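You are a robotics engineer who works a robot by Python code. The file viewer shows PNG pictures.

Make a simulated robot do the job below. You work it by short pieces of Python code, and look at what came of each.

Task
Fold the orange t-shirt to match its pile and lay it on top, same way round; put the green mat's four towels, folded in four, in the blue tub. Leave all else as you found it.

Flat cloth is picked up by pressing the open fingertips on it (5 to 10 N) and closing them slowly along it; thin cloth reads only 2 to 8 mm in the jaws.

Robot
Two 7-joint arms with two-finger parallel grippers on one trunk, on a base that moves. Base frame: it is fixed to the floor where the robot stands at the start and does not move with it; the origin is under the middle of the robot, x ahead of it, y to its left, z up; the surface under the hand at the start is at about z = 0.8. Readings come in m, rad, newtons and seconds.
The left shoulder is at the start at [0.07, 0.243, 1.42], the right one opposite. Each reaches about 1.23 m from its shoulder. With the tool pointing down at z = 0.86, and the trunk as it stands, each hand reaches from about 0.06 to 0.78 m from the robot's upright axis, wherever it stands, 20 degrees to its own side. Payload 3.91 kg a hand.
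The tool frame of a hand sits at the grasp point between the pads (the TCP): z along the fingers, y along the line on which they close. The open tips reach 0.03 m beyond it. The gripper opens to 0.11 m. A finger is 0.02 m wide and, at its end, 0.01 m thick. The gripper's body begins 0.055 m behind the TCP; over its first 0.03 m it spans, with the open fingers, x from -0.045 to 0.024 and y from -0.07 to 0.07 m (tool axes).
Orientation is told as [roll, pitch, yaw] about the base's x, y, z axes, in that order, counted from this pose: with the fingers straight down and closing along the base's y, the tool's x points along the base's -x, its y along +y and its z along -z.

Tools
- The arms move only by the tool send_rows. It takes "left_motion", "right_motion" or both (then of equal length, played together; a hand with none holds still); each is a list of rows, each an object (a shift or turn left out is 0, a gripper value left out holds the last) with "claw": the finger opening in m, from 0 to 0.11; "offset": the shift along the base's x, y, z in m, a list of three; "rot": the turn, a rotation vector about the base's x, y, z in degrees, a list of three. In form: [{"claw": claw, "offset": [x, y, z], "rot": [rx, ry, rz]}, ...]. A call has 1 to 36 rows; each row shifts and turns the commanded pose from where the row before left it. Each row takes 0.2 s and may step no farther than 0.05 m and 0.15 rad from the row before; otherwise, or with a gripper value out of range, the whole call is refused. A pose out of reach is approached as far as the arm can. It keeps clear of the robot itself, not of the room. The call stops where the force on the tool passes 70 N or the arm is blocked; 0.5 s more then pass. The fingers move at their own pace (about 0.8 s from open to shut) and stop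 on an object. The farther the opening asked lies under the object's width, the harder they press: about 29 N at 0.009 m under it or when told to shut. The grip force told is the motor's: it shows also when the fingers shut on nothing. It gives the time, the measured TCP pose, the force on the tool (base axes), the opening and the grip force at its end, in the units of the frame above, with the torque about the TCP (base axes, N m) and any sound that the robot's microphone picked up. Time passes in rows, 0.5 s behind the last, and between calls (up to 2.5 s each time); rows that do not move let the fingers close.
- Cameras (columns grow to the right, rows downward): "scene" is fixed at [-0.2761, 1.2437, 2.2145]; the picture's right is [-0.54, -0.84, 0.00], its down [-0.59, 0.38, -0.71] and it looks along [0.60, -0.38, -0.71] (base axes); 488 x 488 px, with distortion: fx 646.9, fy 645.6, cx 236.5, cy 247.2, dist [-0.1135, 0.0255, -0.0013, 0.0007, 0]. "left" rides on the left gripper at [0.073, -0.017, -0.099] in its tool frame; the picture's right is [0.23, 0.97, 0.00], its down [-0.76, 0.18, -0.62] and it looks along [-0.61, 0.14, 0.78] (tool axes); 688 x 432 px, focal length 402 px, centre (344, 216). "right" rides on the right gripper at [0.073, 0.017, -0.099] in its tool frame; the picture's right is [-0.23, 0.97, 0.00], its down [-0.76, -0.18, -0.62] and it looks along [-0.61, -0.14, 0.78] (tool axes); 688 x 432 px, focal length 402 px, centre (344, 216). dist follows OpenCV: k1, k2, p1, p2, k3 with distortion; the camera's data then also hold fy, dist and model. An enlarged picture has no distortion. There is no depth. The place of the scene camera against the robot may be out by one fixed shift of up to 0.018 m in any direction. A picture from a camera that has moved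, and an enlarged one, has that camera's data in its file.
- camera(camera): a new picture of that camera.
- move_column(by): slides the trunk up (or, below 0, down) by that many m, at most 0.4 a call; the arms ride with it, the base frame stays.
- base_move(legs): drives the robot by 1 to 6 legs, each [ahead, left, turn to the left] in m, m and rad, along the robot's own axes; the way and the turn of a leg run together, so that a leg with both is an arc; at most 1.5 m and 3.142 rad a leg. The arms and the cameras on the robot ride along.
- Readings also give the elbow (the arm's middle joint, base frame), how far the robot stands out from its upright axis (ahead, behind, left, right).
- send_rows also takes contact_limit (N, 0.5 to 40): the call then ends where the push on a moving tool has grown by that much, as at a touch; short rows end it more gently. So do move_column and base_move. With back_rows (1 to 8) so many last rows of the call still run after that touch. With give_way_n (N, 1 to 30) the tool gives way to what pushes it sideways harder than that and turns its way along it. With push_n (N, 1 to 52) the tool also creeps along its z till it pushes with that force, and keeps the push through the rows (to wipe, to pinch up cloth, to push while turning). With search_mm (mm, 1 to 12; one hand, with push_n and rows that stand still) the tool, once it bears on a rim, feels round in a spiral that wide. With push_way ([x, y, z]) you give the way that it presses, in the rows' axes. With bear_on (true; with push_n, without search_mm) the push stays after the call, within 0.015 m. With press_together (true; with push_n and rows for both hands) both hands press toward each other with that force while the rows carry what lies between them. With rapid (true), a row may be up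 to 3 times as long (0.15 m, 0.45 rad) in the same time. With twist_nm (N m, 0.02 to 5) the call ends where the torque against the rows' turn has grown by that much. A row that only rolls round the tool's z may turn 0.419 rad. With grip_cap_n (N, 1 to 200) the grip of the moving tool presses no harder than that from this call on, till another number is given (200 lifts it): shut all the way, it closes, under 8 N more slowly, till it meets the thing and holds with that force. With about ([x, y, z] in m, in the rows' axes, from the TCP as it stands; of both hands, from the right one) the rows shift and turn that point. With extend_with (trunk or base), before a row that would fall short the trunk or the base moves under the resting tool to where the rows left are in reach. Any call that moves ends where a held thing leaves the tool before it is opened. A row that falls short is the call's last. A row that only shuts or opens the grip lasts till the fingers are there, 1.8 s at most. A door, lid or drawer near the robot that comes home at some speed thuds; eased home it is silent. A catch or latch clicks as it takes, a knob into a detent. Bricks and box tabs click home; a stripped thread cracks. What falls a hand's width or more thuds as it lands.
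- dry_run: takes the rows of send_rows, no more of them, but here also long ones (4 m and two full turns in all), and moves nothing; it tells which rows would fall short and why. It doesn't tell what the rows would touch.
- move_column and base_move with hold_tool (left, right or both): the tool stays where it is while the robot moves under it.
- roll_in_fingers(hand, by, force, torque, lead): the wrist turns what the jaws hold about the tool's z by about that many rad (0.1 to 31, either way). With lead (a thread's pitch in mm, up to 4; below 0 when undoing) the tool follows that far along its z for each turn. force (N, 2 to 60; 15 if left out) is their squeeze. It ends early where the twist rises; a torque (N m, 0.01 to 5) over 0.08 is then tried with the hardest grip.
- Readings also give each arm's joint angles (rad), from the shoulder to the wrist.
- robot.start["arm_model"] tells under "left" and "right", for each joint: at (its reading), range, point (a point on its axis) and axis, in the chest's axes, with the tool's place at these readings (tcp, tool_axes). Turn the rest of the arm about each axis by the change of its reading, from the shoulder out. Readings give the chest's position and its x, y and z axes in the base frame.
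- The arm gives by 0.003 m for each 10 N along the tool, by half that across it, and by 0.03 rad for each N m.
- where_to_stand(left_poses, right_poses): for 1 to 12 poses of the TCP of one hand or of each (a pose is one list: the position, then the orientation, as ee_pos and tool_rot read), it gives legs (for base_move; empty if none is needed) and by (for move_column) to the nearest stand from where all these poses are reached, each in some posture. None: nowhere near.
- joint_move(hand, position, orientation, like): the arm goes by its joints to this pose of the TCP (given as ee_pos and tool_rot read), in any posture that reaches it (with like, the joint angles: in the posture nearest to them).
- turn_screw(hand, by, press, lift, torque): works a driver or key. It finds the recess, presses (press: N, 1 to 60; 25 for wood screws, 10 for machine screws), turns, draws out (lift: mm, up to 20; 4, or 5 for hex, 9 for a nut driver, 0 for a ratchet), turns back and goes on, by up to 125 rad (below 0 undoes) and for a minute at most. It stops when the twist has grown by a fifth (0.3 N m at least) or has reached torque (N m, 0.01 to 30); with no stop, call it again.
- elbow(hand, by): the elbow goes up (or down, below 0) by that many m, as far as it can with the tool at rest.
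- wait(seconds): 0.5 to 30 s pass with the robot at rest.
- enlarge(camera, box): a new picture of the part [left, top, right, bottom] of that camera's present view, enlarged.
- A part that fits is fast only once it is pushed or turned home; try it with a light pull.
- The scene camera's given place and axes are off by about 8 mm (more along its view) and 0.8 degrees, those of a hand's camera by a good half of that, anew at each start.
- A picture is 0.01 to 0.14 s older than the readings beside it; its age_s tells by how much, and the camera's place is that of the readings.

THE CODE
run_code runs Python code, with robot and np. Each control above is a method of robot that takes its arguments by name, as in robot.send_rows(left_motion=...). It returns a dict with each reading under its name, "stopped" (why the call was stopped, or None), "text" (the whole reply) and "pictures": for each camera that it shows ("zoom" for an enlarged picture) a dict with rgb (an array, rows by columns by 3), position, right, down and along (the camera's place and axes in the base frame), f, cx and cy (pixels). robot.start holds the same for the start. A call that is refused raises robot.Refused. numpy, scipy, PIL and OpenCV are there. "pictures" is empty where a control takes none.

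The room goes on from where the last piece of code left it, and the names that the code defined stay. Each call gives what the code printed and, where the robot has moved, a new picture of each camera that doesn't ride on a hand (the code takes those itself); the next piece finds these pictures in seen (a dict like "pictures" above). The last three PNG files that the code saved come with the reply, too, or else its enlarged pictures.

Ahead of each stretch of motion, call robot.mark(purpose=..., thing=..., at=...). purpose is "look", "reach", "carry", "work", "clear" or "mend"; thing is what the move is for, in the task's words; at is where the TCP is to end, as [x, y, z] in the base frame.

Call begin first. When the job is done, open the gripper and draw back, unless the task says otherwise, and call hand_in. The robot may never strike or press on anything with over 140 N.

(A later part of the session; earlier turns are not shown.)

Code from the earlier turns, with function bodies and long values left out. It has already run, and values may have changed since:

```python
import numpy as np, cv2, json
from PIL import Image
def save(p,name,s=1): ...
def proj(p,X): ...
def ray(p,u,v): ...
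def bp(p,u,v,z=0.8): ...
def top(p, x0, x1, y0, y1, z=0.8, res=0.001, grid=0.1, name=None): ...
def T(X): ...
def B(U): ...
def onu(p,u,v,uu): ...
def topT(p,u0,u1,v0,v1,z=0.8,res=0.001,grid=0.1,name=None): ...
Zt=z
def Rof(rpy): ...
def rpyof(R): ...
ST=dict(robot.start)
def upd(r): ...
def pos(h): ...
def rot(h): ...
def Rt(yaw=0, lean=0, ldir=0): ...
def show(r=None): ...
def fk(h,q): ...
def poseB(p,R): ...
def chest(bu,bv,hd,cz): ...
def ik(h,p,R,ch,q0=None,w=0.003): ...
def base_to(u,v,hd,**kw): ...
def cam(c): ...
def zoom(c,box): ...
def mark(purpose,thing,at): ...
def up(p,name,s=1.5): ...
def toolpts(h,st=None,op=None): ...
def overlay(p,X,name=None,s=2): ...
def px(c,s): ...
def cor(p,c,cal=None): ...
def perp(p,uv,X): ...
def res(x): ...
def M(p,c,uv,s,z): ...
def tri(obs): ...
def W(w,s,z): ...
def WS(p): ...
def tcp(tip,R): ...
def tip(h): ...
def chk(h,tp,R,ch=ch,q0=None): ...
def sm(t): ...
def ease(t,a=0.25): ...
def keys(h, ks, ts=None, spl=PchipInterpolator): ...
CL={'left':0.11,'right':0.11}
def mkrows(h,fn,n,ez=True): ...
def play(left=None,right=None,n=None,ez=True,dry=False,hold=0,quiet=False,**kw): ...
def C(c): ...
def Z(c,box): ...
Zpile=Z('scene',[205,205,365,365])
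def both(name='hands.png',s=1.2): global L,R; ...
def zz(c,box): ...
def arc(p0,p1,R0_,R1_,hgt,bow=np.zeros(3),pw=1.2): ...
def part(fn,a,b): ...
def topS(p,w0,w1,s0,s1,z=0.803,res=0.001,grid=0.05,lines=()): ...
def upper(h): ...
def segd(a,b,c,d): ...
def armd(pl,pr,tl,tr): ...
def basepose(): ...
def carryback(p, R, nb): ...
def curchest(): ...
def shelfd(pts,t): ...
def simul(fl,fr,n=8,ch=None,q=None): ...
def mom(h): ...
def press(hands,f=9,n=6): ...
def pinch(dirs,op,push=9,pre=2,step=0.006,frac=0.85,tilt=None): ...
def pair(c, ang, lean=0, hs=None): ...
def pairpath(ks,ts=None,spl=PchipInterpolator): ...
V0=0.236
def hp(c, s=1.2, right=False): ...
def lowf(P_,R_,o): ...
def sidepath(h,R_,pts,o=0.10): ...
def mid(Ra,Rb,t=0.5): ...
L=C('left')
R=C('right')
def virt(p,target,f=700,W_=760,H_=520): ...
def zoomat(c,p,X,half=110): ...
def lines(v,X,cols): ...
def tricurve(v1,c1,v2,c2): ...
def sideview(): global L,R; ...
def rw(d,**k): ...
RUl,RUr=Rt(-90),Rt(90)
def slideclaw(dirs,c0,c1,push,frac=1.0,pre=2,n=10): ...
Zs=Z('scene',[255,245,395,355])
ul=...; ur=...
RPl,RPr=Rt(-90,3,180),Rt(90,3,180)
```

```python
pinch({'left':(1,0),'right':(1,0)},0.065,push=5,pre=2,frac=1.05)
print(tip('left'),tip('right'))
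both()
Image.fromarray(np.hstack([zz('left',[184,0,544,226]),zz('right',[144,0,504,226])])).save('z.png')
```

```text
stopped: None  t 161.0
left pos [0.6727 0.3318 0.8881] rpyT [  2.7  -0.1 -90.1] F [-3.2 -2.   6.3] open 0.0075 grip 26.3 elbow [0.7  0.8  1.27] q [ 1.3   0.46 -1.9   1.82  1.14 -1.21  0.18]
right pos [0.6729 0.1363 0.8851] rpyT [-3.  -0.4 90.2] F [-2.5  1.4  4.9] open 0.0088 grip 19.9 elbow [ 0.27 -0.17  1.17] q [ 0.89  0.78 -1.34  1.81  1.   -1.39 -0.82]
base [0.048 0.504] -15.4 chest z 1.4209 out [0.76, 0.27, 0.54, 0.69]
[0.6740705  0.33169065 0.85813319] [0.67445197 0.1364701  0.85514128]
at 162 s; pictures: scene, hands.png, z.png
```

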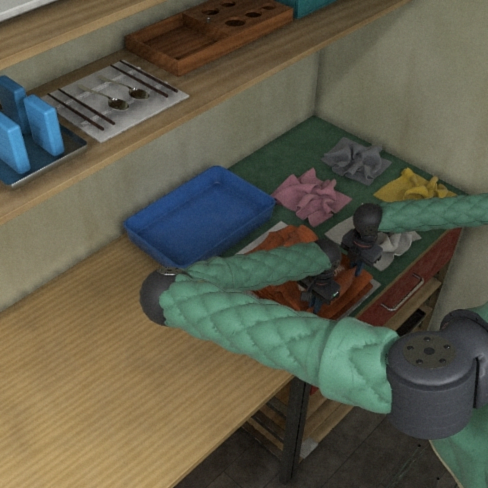

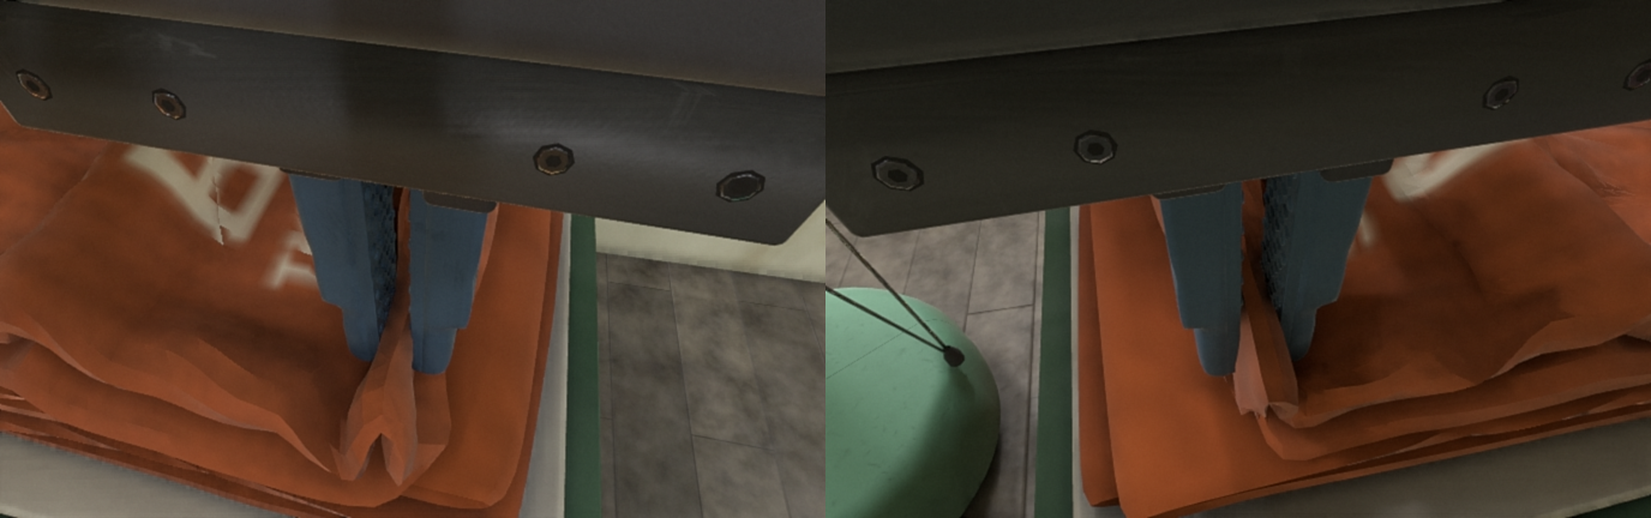

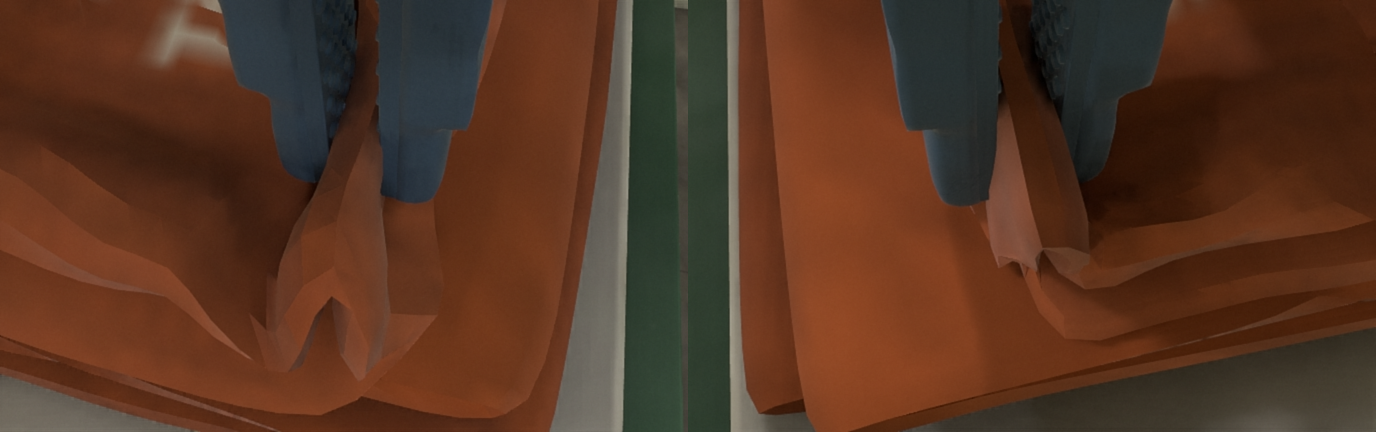

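```python
HS=np.linalg.norm(tip('left')[:2]-tip('right')[:2])/2;c0=(tip('left')+tip('right'))/2;V0=0.235
ul,ur=pairpath([(c0,0,-3),([0.71,V0,0.925],0,-6),([0.83,V0,1.06],0,-22),([0.94,V0,1.16],0,-34),([0.985,V0,1.19],0,-40)],ts=[0,0.17,0.52,0.84,1])
ul2=lambda t:(ul(t)[0]+np.array([0,0,0.008*t]),ul(t)[1],None)
play(ul2,ur,n=18,dry=True)
mark('mend','orange t-shirt',tcp(*ul2(1)[:2]))
play(ul2,ur,n=18)
both()
Zs=Z('scene',[170,110,390,330]);save(Zs,'z2.png',2)
```

```text
18 every row is in reach
18 rows
stopped: None  t 167.6
left pos [0.9661 0.3333 1.2189] rpyT [ 40.2   0.1 -89.8] F [ 0.2 -0.5 -0.7] open 0.0071 grip 26.2 elbow [0.71 0.81 1.47] q [ 1.69  0.51 -1.82  1.67  0.92 -1.31  0.01]
right pos [0.966  0.1375 1.2111] rpyT [-40.2   0.2  90. ] F [-0.1  0.3 -0.6] open 0.0085 grip 19.7 elbow [ 0.41 -0.12  1.27] q [ 1.22  0.58 -1.15  1.58  0.83 -1.22 -0.9 ]
base [0.048 0.504] -15.4 chest z 1.4204 out [1.01, 0.27, 0.56, 0.61]
at 168 s; pictures: scene, hands.png, z2.png
```

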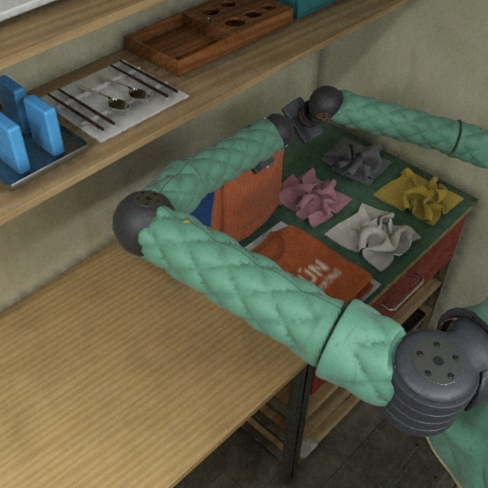

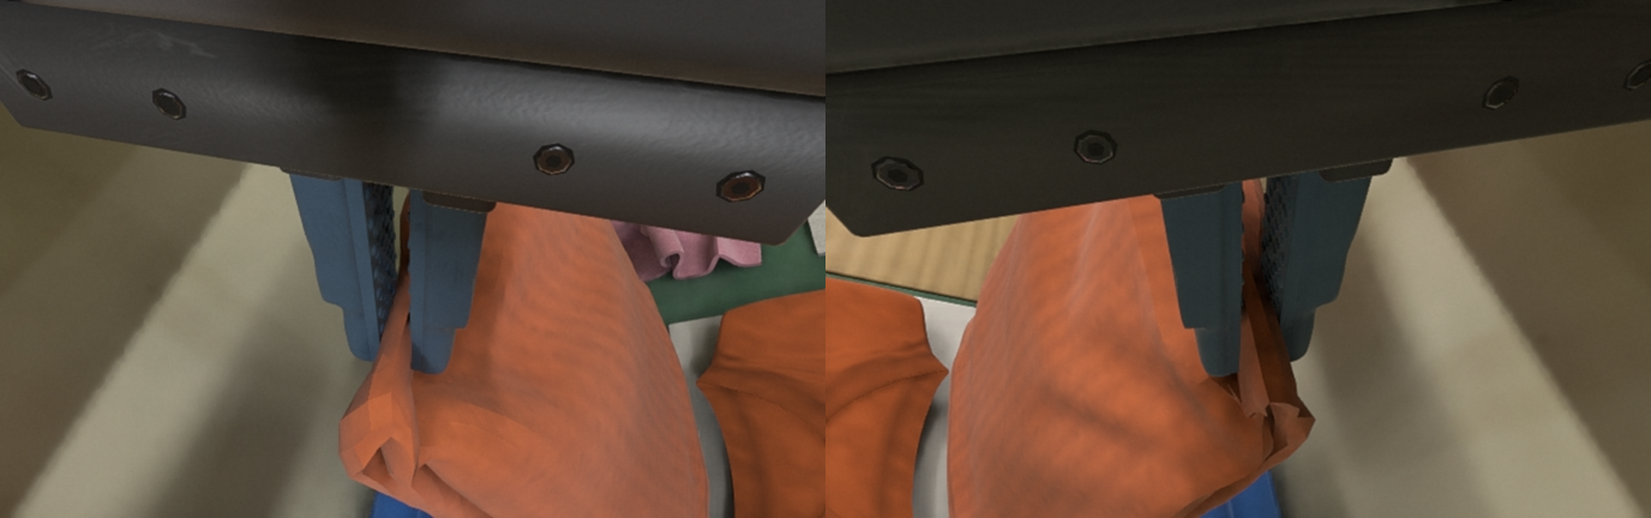

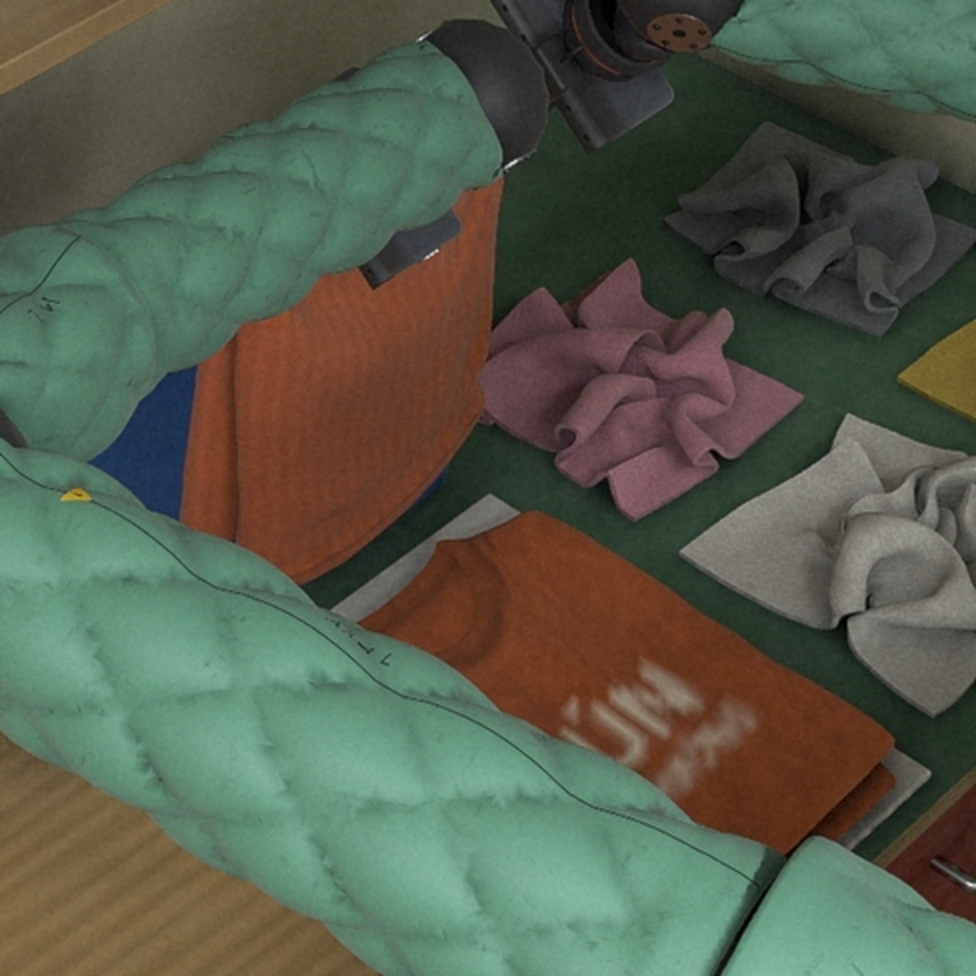

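```python
for c in[(305,582),(400,515),(478,425)]: print([onu(Zs,*px(c,2),uu).round(3) for uu in(0.98,1.0)])
c0=(tip('left')+tip('right'))/2
ul,ur=pairpath([(c0,0,-40),([0.952,V0,1.152],0,-36),([0.895,V0,1.085],0,-28),([0.815,V0,1.0],0,-16),([0.742,V0,0.925],0,-4),([0.672,V0,0.872],0,8)],ts=[0,0.12,0.31,0.56,0.80,1])
def skew(f,d): return lambda t:(f(t)[0]+np.array(d(t)),f(t)[1],None)
ul2=skew(ul,lambda t:[-0.007*t,0,0.004*(1-t)]);ur2=skew(ur,lambda t:[0.003*t,0,-0.004*(1-t)])
mark('mend','orange t-shirt',tcp(*ul2(1)[:2]))
play(ul2,ur2,n=20)
both()
Zs=Z('scene',[205,200,385,380]);save(Zs,'z2.png',2)
```

```text
[array([0.98 , 0.31 , 0.896]), array([1.   , 0.289, 0.868])]
[array([0.98 , 0.216, 0.895]), array([1.   , 0.193, 0.867])]
[array([0.98 , 0.137, 0.929]), array([1.   , 0.113, 0.901])]
20 rows
stopped: None  t 172.7
left pos [0.6693 0.332  0.9021] rpyT [ -7.8  -0.2 -89.7] F [ 1.3 -0.8  0.6] open 0.0071 grip 26.1 elbow [0.69 0.81 1.27] q [ 1.29  0.48 -1.85  1.78  1.35 -1.22  0.05]
right pos [0.6793 0.1368 0.902 ] rpyT [ 8.2  0.1 89.9] F [0.4 0.1 0. ] open 0.0083 grip 18.8 elbow [ 0.3  -0.16  1.18] q [ 0.94  0.73 -1.34  1.74  1.16 -1.56 -0.85]
base [0.048 0.504] -15.4 chest z 1.4205 out [0.79, 0.27, 0.54, 0.67]
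at 174 s; pictures: scene, hands.png, z2.png
```

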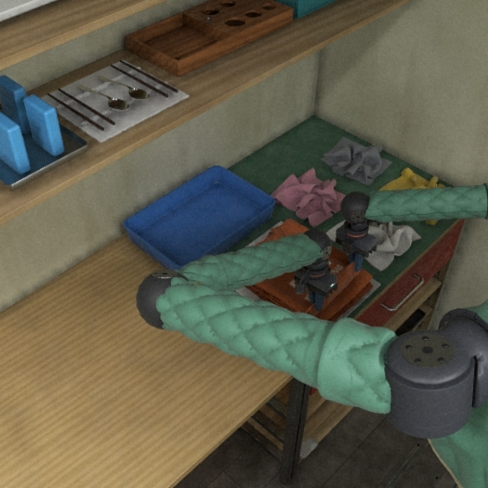

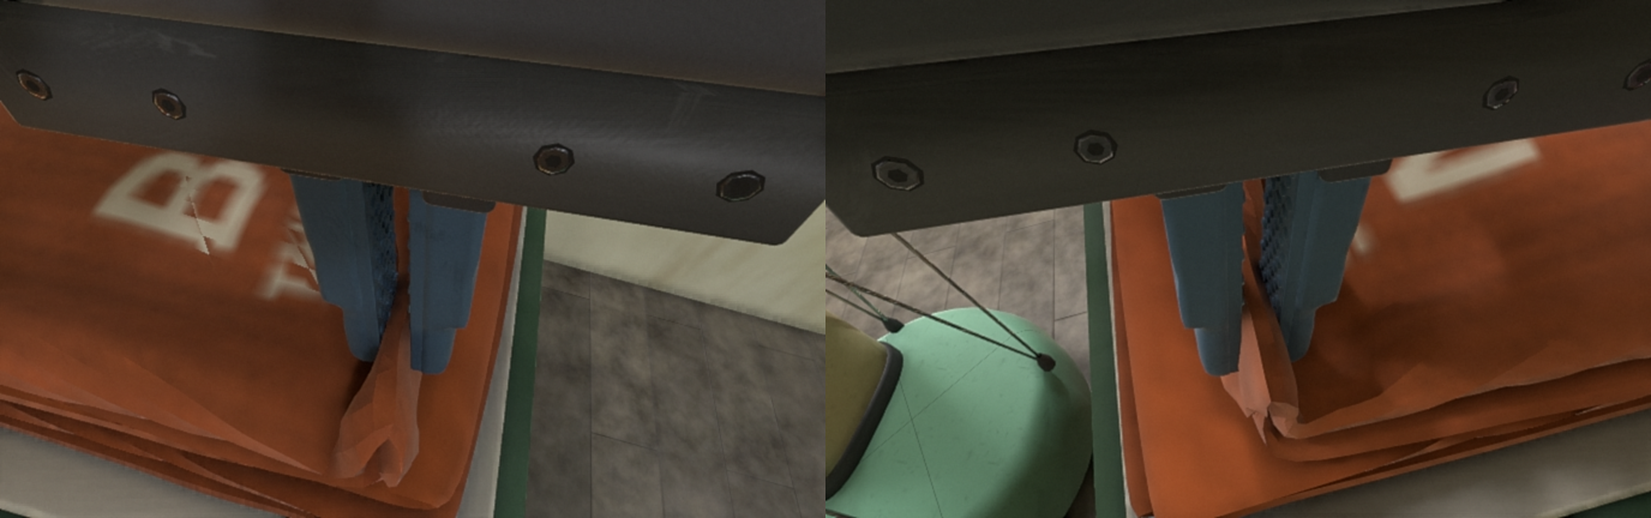

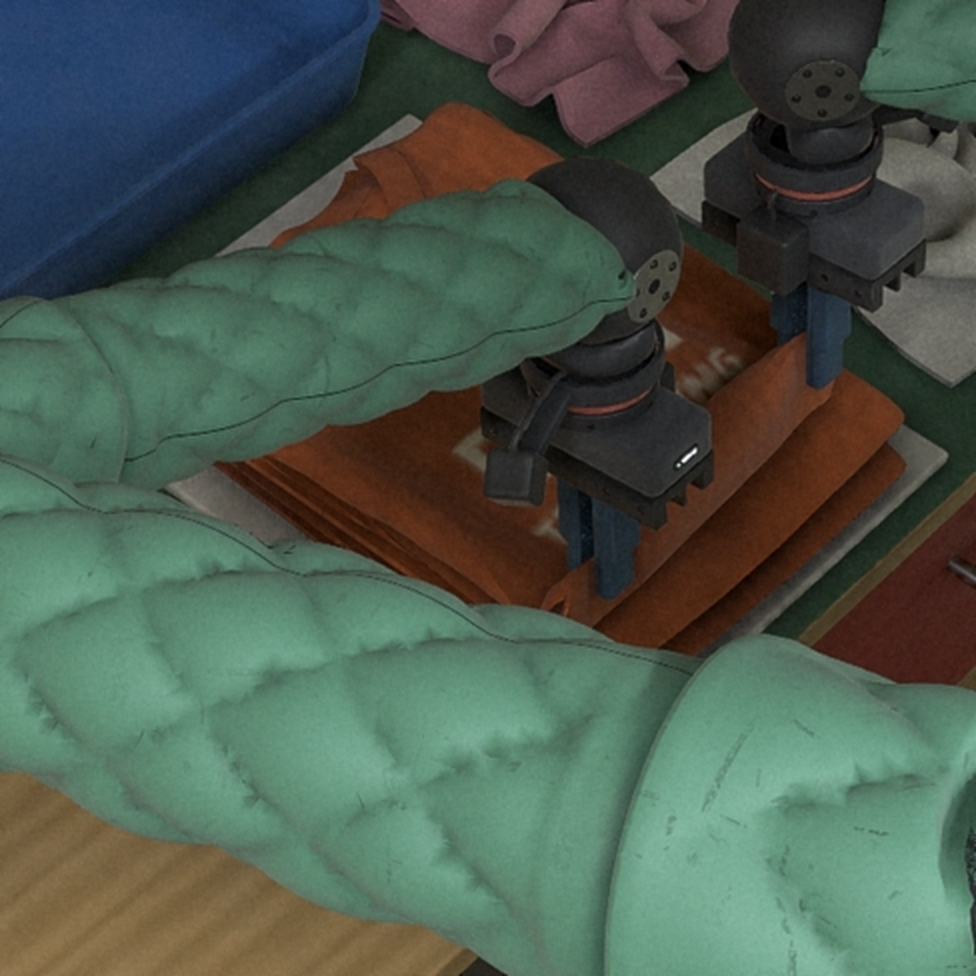

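```python
Image.fromarray(np.hstack([topT(Zs,0.55,1.08,0.03,0.45,z=0.86,res=0.0008,grid=0.05),topT(Zpile,0.55,1.08,0.03,0.45,z=0.84,res=0.0008,grid=0.05)])).save('top.png')
def rel(h,Rv):
    p=tip(h)
    return keys(h,[(p+[-0.004,0,-0.004],Rv,CL[h]),(p+[-0.036,0,-0.003],Rv,0.07),(p+[-0.075,0,0.002],Rv,0.07),(p+[-0.10,0,0.04],Rv,0.07)],ts=[0.15,0.5,0.78,1])
mark('clear','orange t-shirt',tip('left')+[-0.10,0,0.07])
play(rel('left',RUl),rel('right',RUr),n=12,ez=False)
both()
Zs=Z('scene',[205,200,385,380]);save(Zs,'z2.png',2)
```

```text
12 rows
stopped: None  t 177.2
left pos [0.5658 0.3317 0.942 ] rpyT [  0.    0.2 -90. ] F [ 0.2 -0.   0.4] open 0.07 grip 0.0 elbow [0.7  0.79 1.28] q [ 1.31  0.46 -1.89  2.04  1.15 -1.31  0.37]
right pos [0.5751 0.1369 0.9427] rpyT [ 0.1 -0.1 89.9] F [-0.2 -0.1 -0.1] open 0.0697 grip 0.0 elbow [ 0.22 -0.21  1.2 ] q [ 0.87  0.91 -1.32  2.07  1.05 -1.49 -0.71]
base [0.048 0.504] -15.4 chest z 1.4201 out [0.66, 0.27, 0.53, 0.74]
at 177 s; pictures: scene, top.png, hands.png, z2.png
```

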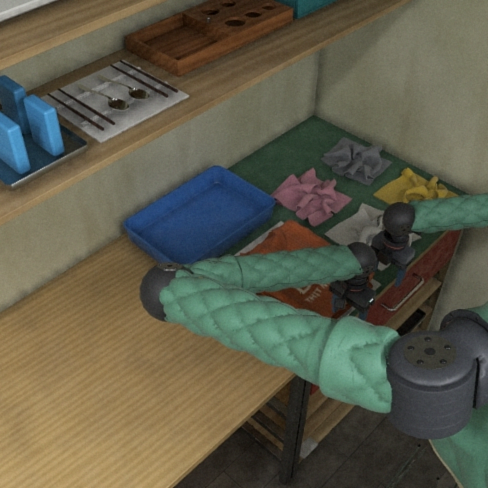

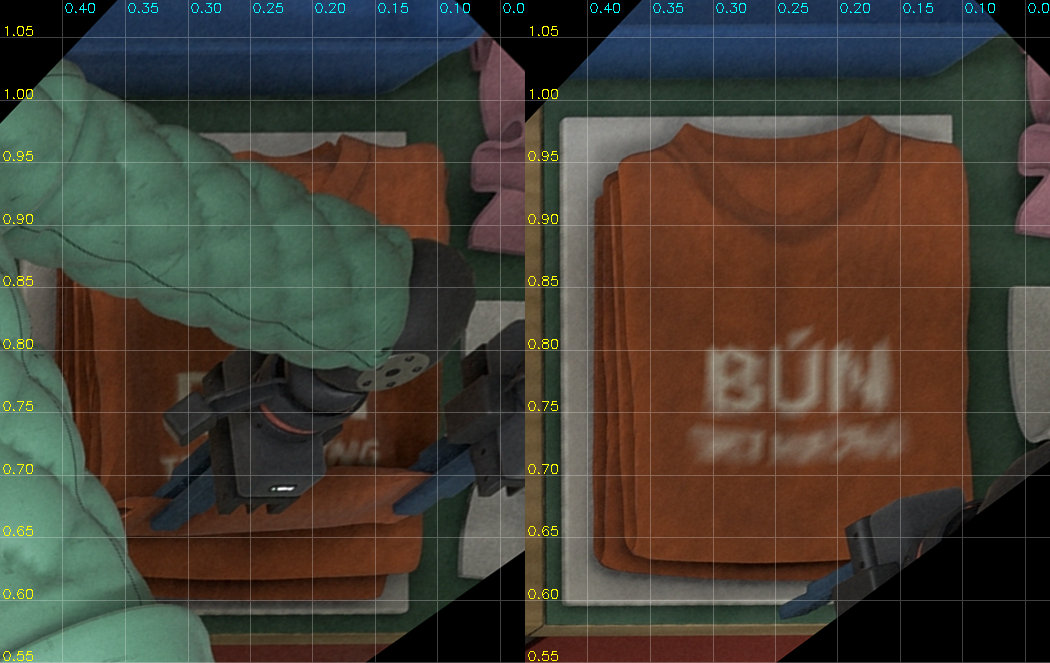

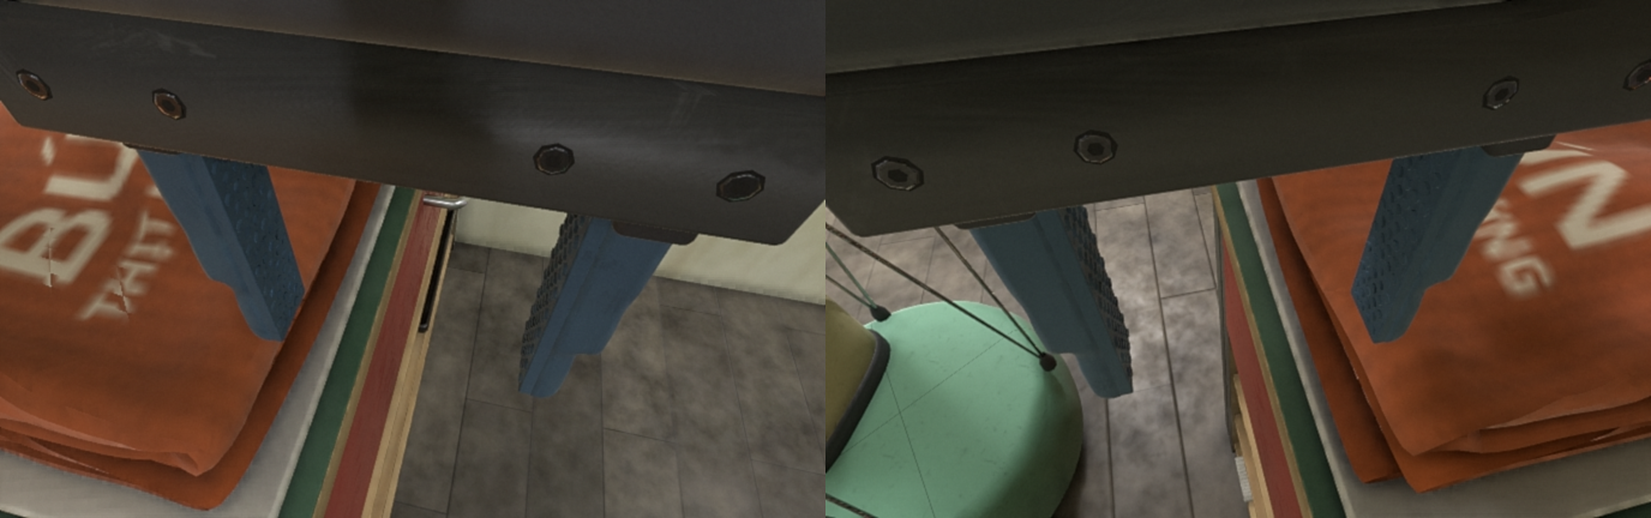

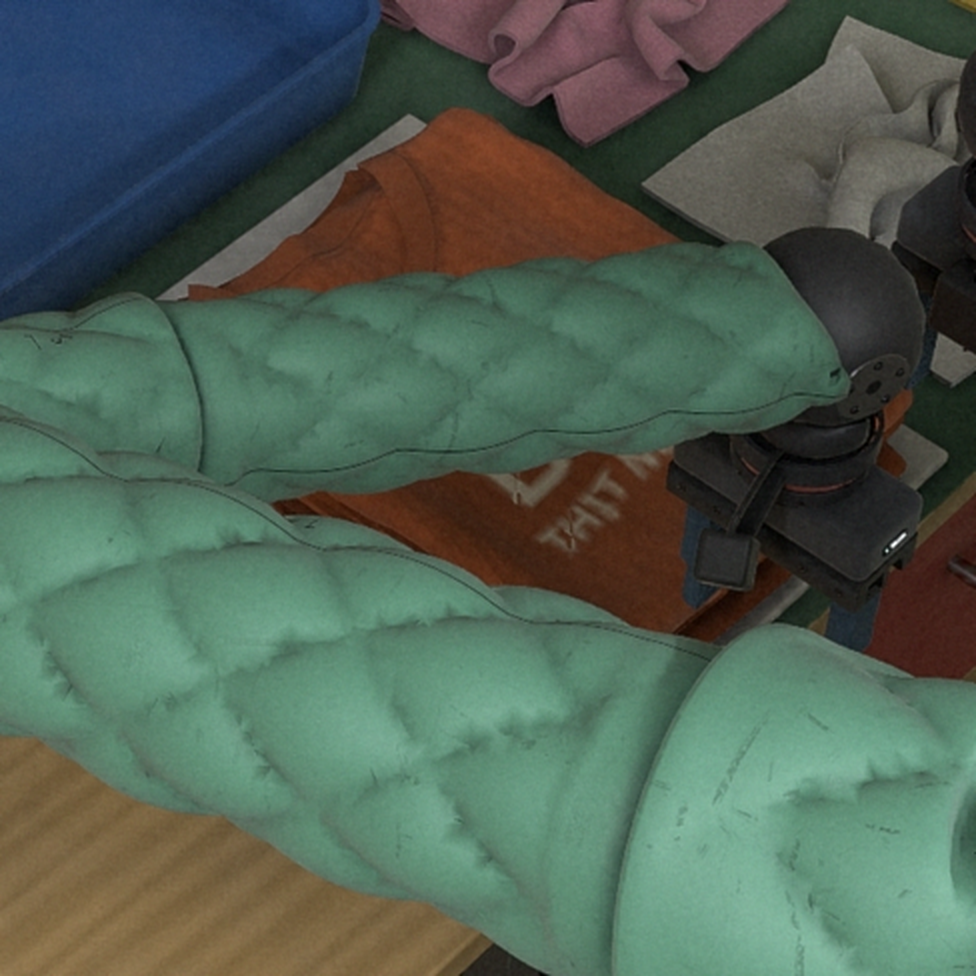

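```python
Zw=cor(Zt,'scene')
topT(Zw,0.58,1.22,-0.5,0.1,z=0.808,res=0.0006,grid=0.05,name='top.png')
Zpk=Z('scene',[265,155,360,235]);save(Zpk,'z.png',2)
Zg=Z('scene',[313,125,398,200]);save(Zg,'z2.png',2)
```

```text
at 177 s; pictures: top.png, z.png, z2.png
```

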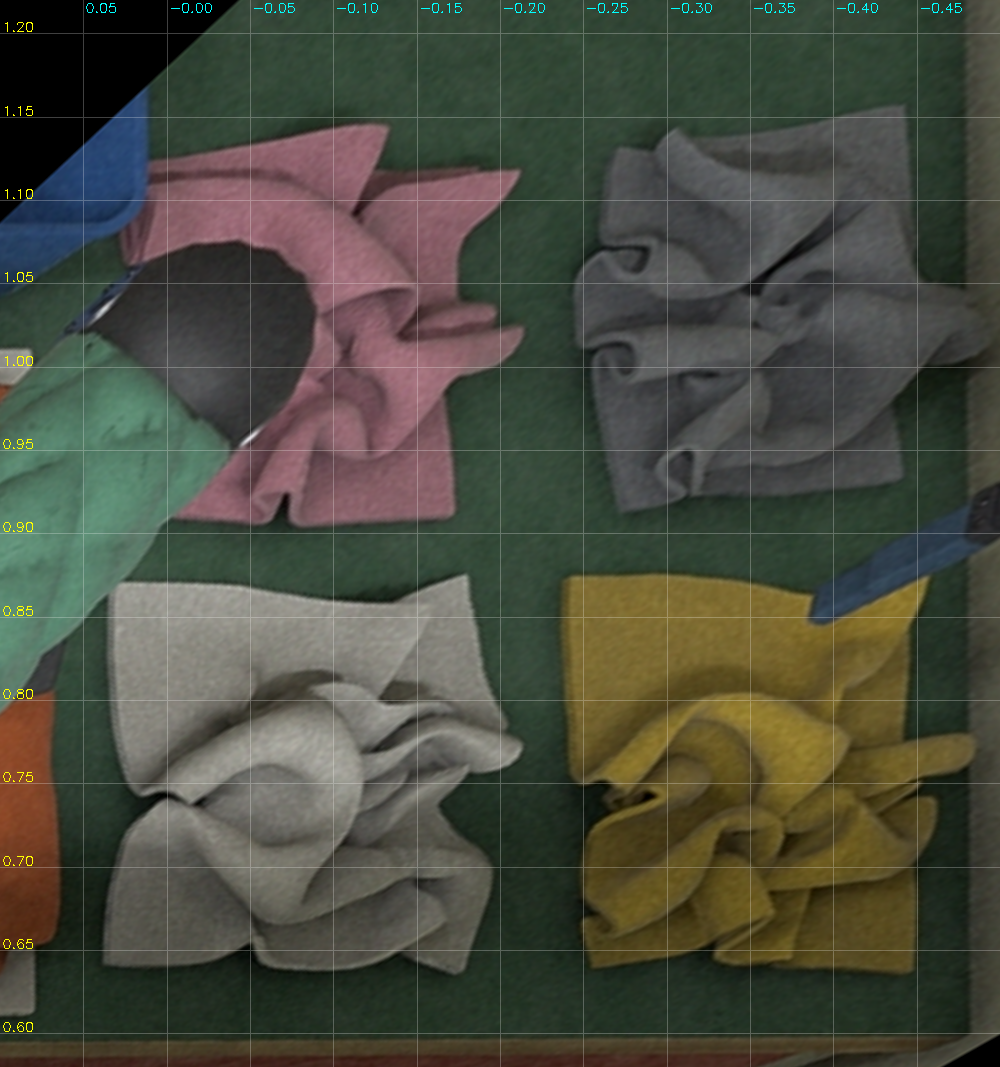

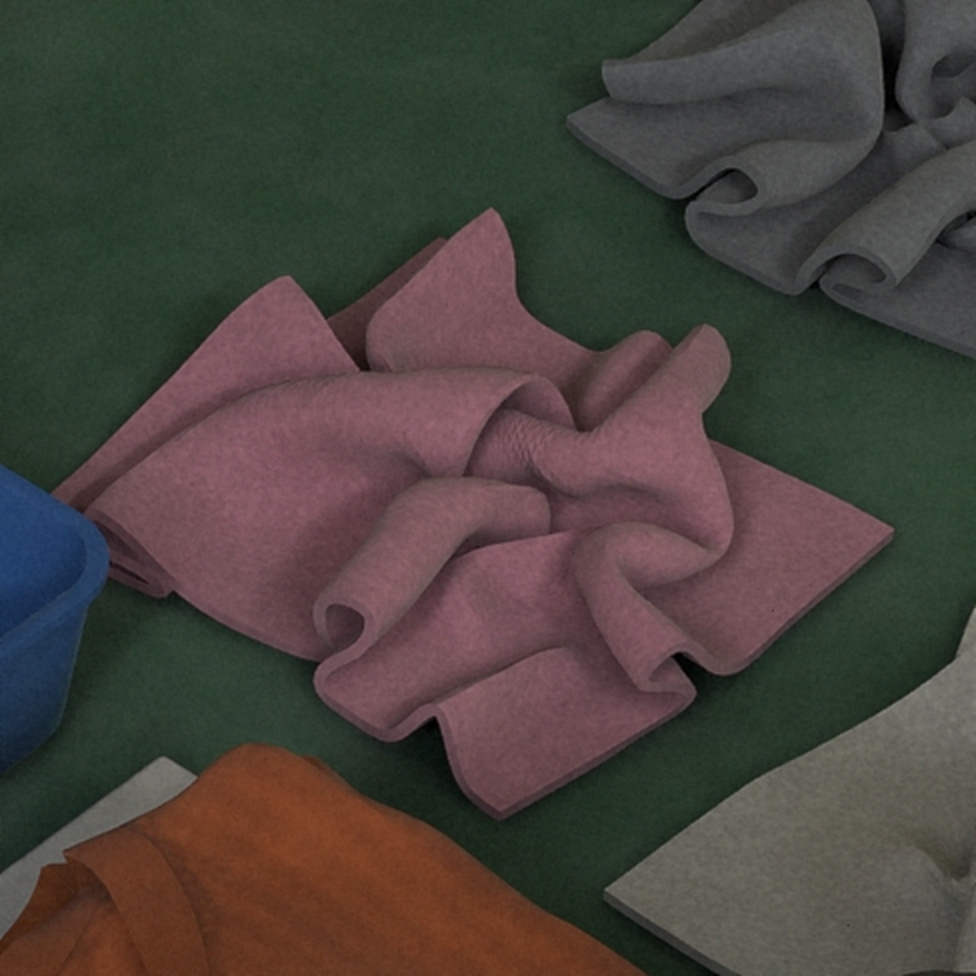

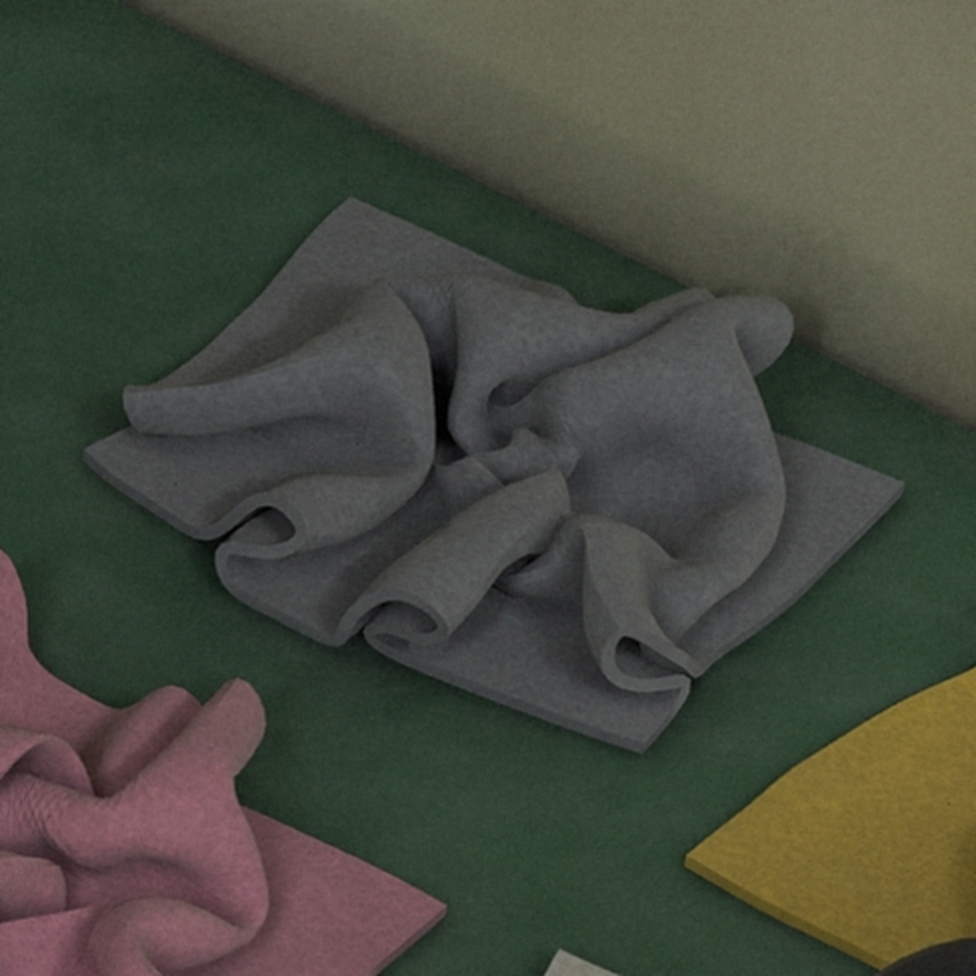

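```python
PS=(0.23,0.36,-45)
RFar,RNear=Rt(-180),Rt(0)
pl,Rl=carryback([0.875,0.008,0.93],RFar,PS);pr,Rr=carryback([0.635,0.010,0.93],RNear,PS)
fl=keys('left',[(pl,Rl,0.04)]);fr=keys('right',[(pr,Rr,0.04)])
q=simul(fl,fr,2)
simul(lambda t:([0.875,0.008,0.93-0.125*t],RFar,0),lambda t:([0.635,0.01,0.93-0.125*t],RNear,0),1,ch=chest(*PS,1.42),q=q)
play(fl,fr,dry=True)
mark('reach','white towel',[0.857,0.008,0.84])
play(fl,fr)
Zn=Z('scene',[205,205,385,365]);save(Zn,'z2.png',2)
```

```text
0.00 l e0.000 q[ 1.3  0.5 -1.9  2.   1.2 -1.3  0.3] elb[0.7  0.79 1.28] shelf0.32 rwall0.82 r e0.000 q[ 0.9  0.9 -1.3  2.   1.1 -1.5 -0.7] elb[ 0.22 -0.22  1.19] shelf0.49 rwall0.27 d0.19
0.50 l e0.000 q[ 1.4  0.6 -1.9  2.   1.2 -1.2 -0.4] elb[0.69 0.88 1.34] shelf0.32 rwall0.91 r e0.000 q[ 0.8  0.7 -1.3  2.1  1.  -1.7 -0. ] elb[ 0.29 -0.14  1.12] shelf0.49 rwall0.34 d0.19
1.00 l e0.000 q[ 1.5  0.8 -2.   1.8  1.4 -1.1 -1.2] elb[0.66 0.95 1.37] shelf0.30 rwall1.00 r e0.000 q[ 0.7  0.4 -1.2  2.   0.8 -1.8  0.6] elb[ 0.33 -0.03  1.04] shelf0.49 rwall0.46 d0.24
0.00 l e0.000 q[ 1.5  0.8 -2.   1.8  1.4 -1.1 -1.2] elb[0.99 0.45 1.37] shelf0.02 rwall0.49 r e0.000 q[ 0.7  0.4 -1.2  2.   0.8 -1.8  0.6] elb[ 0.21 -0.24  1.05] shelf0.43 rwall0.25 d0.24
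1.00 l e0.000 q[ 1.3  0.7 -2.   1.7  1.3 -1.  -1.2] elb[0.97 0.41 1.3 ] shelf0.09 rwall0.49 r e0.000 q[ 0.6  0.4 -1.3  1.9  0.7 -1.6  0.5] elb[ 0.19 -0.22  1.02] shelf0.51 rwall0.27 d0.24
10 every row is in reach
10 rows
stopped: None  t 180.4
left pos [0.7828 0.5168 0.9598] rpyT [  -0.2   -0.2 -150.2] F [ 0.4 -0.3  0.4] open 0.0401 grip 0.0 elbow [0.67 0.95 1.38] q [ 1.51  0.77 -2.01  1.86  1.37 -1.12 -1.21]
right pos [0.5731 0.3997 0.9593] rpyT [ 0.   0.2 29.7] F [ 0.2  0.1 -0.3] open 0.0398 grip 0.1 elbow [ 0.34 -0.04  1.07] q [ 0.77  0.45 -1.28  2.07  0.88 -1.79  0.65]
base [0.048 0.504] -15.4 chest z 1.4206 out [0.77, 0.27, 0.69, 0.53]
at 180 s; pictures: scene, z2.png
```

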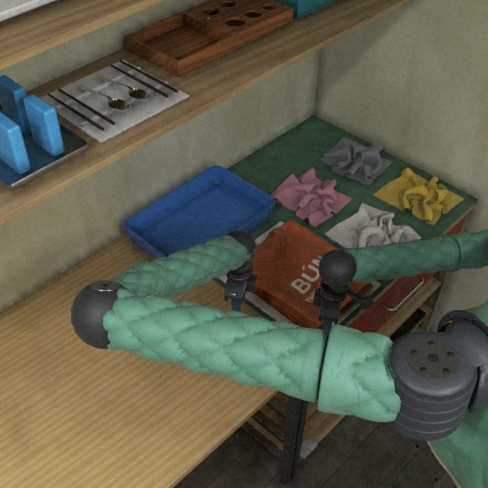

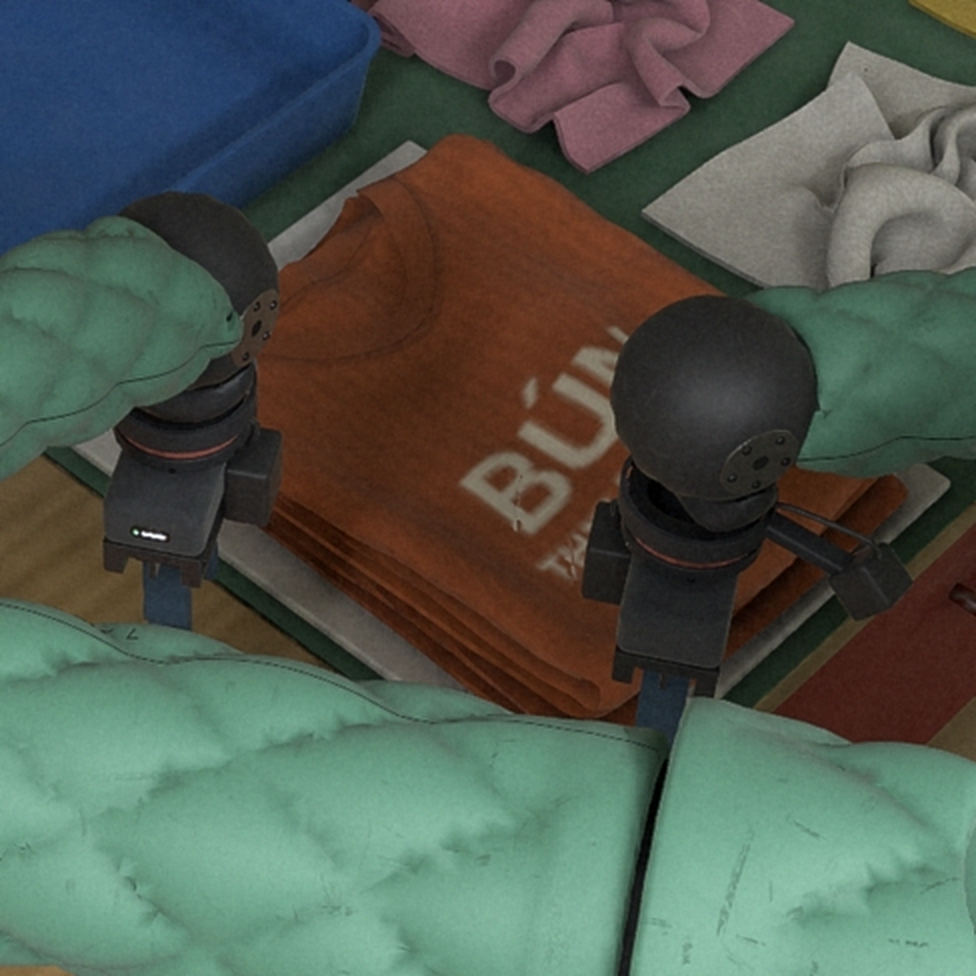

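```python
r=robot.elbow(hand='left',by=-0.29);show(r)
q={h:np.array(ST[h+'_joint angles']) for h in('left','right')}
for PS_ in[(0.23,0.36,-45)]:
    ch=chest(*PS_,1.42)
    q=simul(lambda t:([0.875,0.008,0.93-0.125*t],RFar,0),lambda t:([0.635,0.01,0.93-0.125*t],RNear,0),1,ch=ch,q=q)
    ul,ur=pairpath([([0.755,0.0,0.805],90,0,0.11),([0.745,-0.03,0.93],100,0,0.16),([0.72,-0.02,1.06],125,0,0.19),([0.70,0.02,1.15],135,0,0.19)])
    # held edge points to +v: left hand is the far one
    fl_=lambda t:ur(t);fr_=lambda t:ul(t)
    print(ul(0)[0],rpyof(ul(0)[1]),ur(0)[0],rpyof(ur(0)[1]))
    simul(fl_,fr_,4,ch=ch,q=q)
```

```text
stopped: None  t 183.2
left pos [0.7823 0.5175 0.9603] rpyT [  -0.2   -0.4 -150.3] F [ 0.1 -0.2  0. ] open 0.0401 grip 0.1 elbow [0.54 0.96 1.09] q [ 0.66  0.7  -0.89  1.86  0.94 -1.74 -1.48]
right pos [0.573  0.3998 0.9595] rpyT [ 0.   0.2 29.7] F [0. 0. 0.] open 0.0398 grip 0.0 elbow [ 0.34 -0.04  1.07] q [ 0.77  0.45 -1.28  2.07  0.88 -1.79  0.64]
base [0.048 0.504] -15.4 chest z 1.4209 out [0.77, 0.27, 0.66, 0.53]
0.00 l e0.000 q[ 0.7  0.7 -0.9  1.8  0.9 -1.7 -1.5] elb[0.88 0.51 1.09] shelf0.26 rwall0.49 r e0.000 q[ 0.8  0.4 -1.3  2.   0.9 -1.8  0.6] elb[ 0.22 -0.26  1.07] shelf0.43 rwall0.23 d0.24
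1.00 l e0.000 q[ 0.6  0.7 -1.   1.7  0.8 -1.6 -1.6] elb[0.85 0.51 1.06] shelf0.34 rwall0.49 r e0.000 q[ 0.7  0.4 -1.4  1.9  0.8 -1.6  0.6] elb[ 0.2  -0.23  1.03] shelf0.51 rwall0.25 d0.24
[6.4500000e-01 6.7355574e-18 8.0500000e-01] [0. 0. 0.] [ 8.6500000e-01 -6.7355574e-18  8.0500000e-01] [0.         0.         3.14159265]
0.00 l e0.000 q[ 0.6  0.6 -1.   1.7  0.8 -1.6 -1.5] elb[0.85 0.5  1.06] shelf0.34 rwall0.48 r e0.000 q[ 0.7  0.4 -1.4  1.9  0.8 -1.6  0.5] elb[ 0.2  -0.23  1.04] shelf0.50 rwall0.25 d0.22
0.25 l e0.000 q[ 0.7  0.7 -0.9  1.7  0.9 -1.7 -1.4] elb[0.87 0.49 1.08] shelf0.28 rwall0.47 r e0.000 q[ 0.8  0.6 -1.3  2.   0.9 -1.7  0.4] elb[ 0.16 -0.29  1.09] shelf0.48 rwall0.20 d0.30
0.50 l e0.000 q[ 0.7  0.7 -0.8  1.9  1.  -1.8 -1.1] elb[0.89 0.53 1.11] shelf0.19 rwall0.53 r e0.000 q[ 0.9  0.7 -1.2  2.2  1.1 -1.7  0.2] elb[ 0.13 -0.33  1.15] shelf0.46 rwall0.15 d0.36
0.75 l e0.000 q[ 0.6  0.8 -0.6  2.1  1.1 -2.  -0.8] elb[0.89 0.57 1.12] shelf0.16 rwall0.59 r e0.000 q[ 1.   0.7 -1.2  2.2  1.2 -1.8 -0.1] elb[ 0.13 -0.36  1.21] shelf0.44 rwall0.12 d0.38
1.00 l e0.000 q[ 0.7  0.9 -0.6  2.3  1.3 -2.  -0.5] elb[0.92 0.61 1.18] shelf0.16 rwall0.64 r e0.000 q[ 1.1  0.7 -1.1  2.2  1.3 -1.9 -0.2] elb[ 0.16 -0.37  1.23] shelf0.43 rwall0.12 d0.38
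at 183 s; pictures: scene
```

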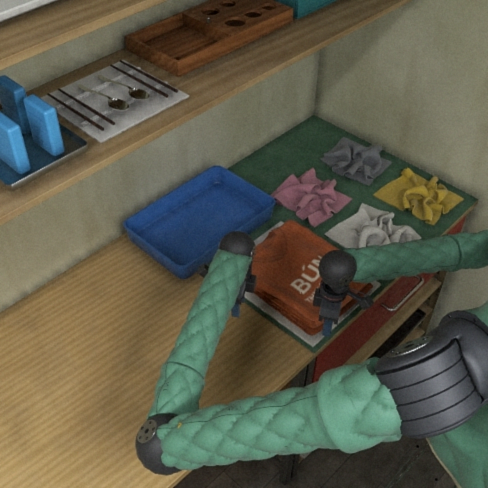

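```python
PS=(0.17,0.42,-45)
mark('reach','white towel',[0.857,0.008,0.84])
base_to(*PS)
play(keys('left',[([0.865,0.012,0.905],RFar),([0.872,0.008,0.865],RFar)],ts=[0.6,1]),keys('right',[([0.635,0.012,0.905],RNear),([0.640,0.010,0.865],RNear)],ts=[0.6,1]),n=5)
both()
Image.fromarray(np.hstack([topT(p,0.58,0.95,-0.15,0.12,z=0.808,res=0.0005,grid=0.05) for p in(L,R)])).save('top.png')
```

```text
stopped: None  t 185.8
left pos [0.8154 0.0689 0.959 ] rpyT [  -0.3   -0.3 -179.9] F [ 0.1 -0.2  0.2] open 0.0401 grip 0.1 elbow [0.82 0.57 1.09] q [ 0.67  0.69 -0.9   1.86  0.94 -1.74 -1.48]
right pos [0.5759 0.0701 0.959 ] rpyT [-0.   0.2  0.1] F [0.  0.2 0.1] open 0.0398 grip 0.3 elbow [ 0.16 -0.2   1.07] q [ 0.77  0.45 -1.28  2.07  0.88 -1.79  0.64]
base [0.17  0.418] -44.7 chest z 1.4208 out [0.77, 0.27, 0.66, 0.53]
5 rows
stopped: None  t 187.9
left pos [0.8729 0.0094 0.8952] rpyT [ 0.000e+00 -1.000e-01 -1.799e+02] F [ 0.1 -0.2  0.3] open 0.0401 grip 0.0 elbow [0.81 0.51 1.09] q [ 0.72  0.59 -0.94  1.59  0.89 -1.63 -1.61]
right pos [0.6402 0.0108 0.8956] rpyT [-0.   0.2  0.1] F [0.1 0.4 0.4] open 0.0398 grip 0.1 elbow [ 0.18 -0.19  1.07] q [ 0.78  0.42 -1.28  1.83  0.86 -1.67  0.48]
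base [0.17  0.419] -44.7 chest z 1.4208 out [0.85, 0.27, 0.62, 0.51]
at 188 s; pictures: scene, hands.png, top.png
```

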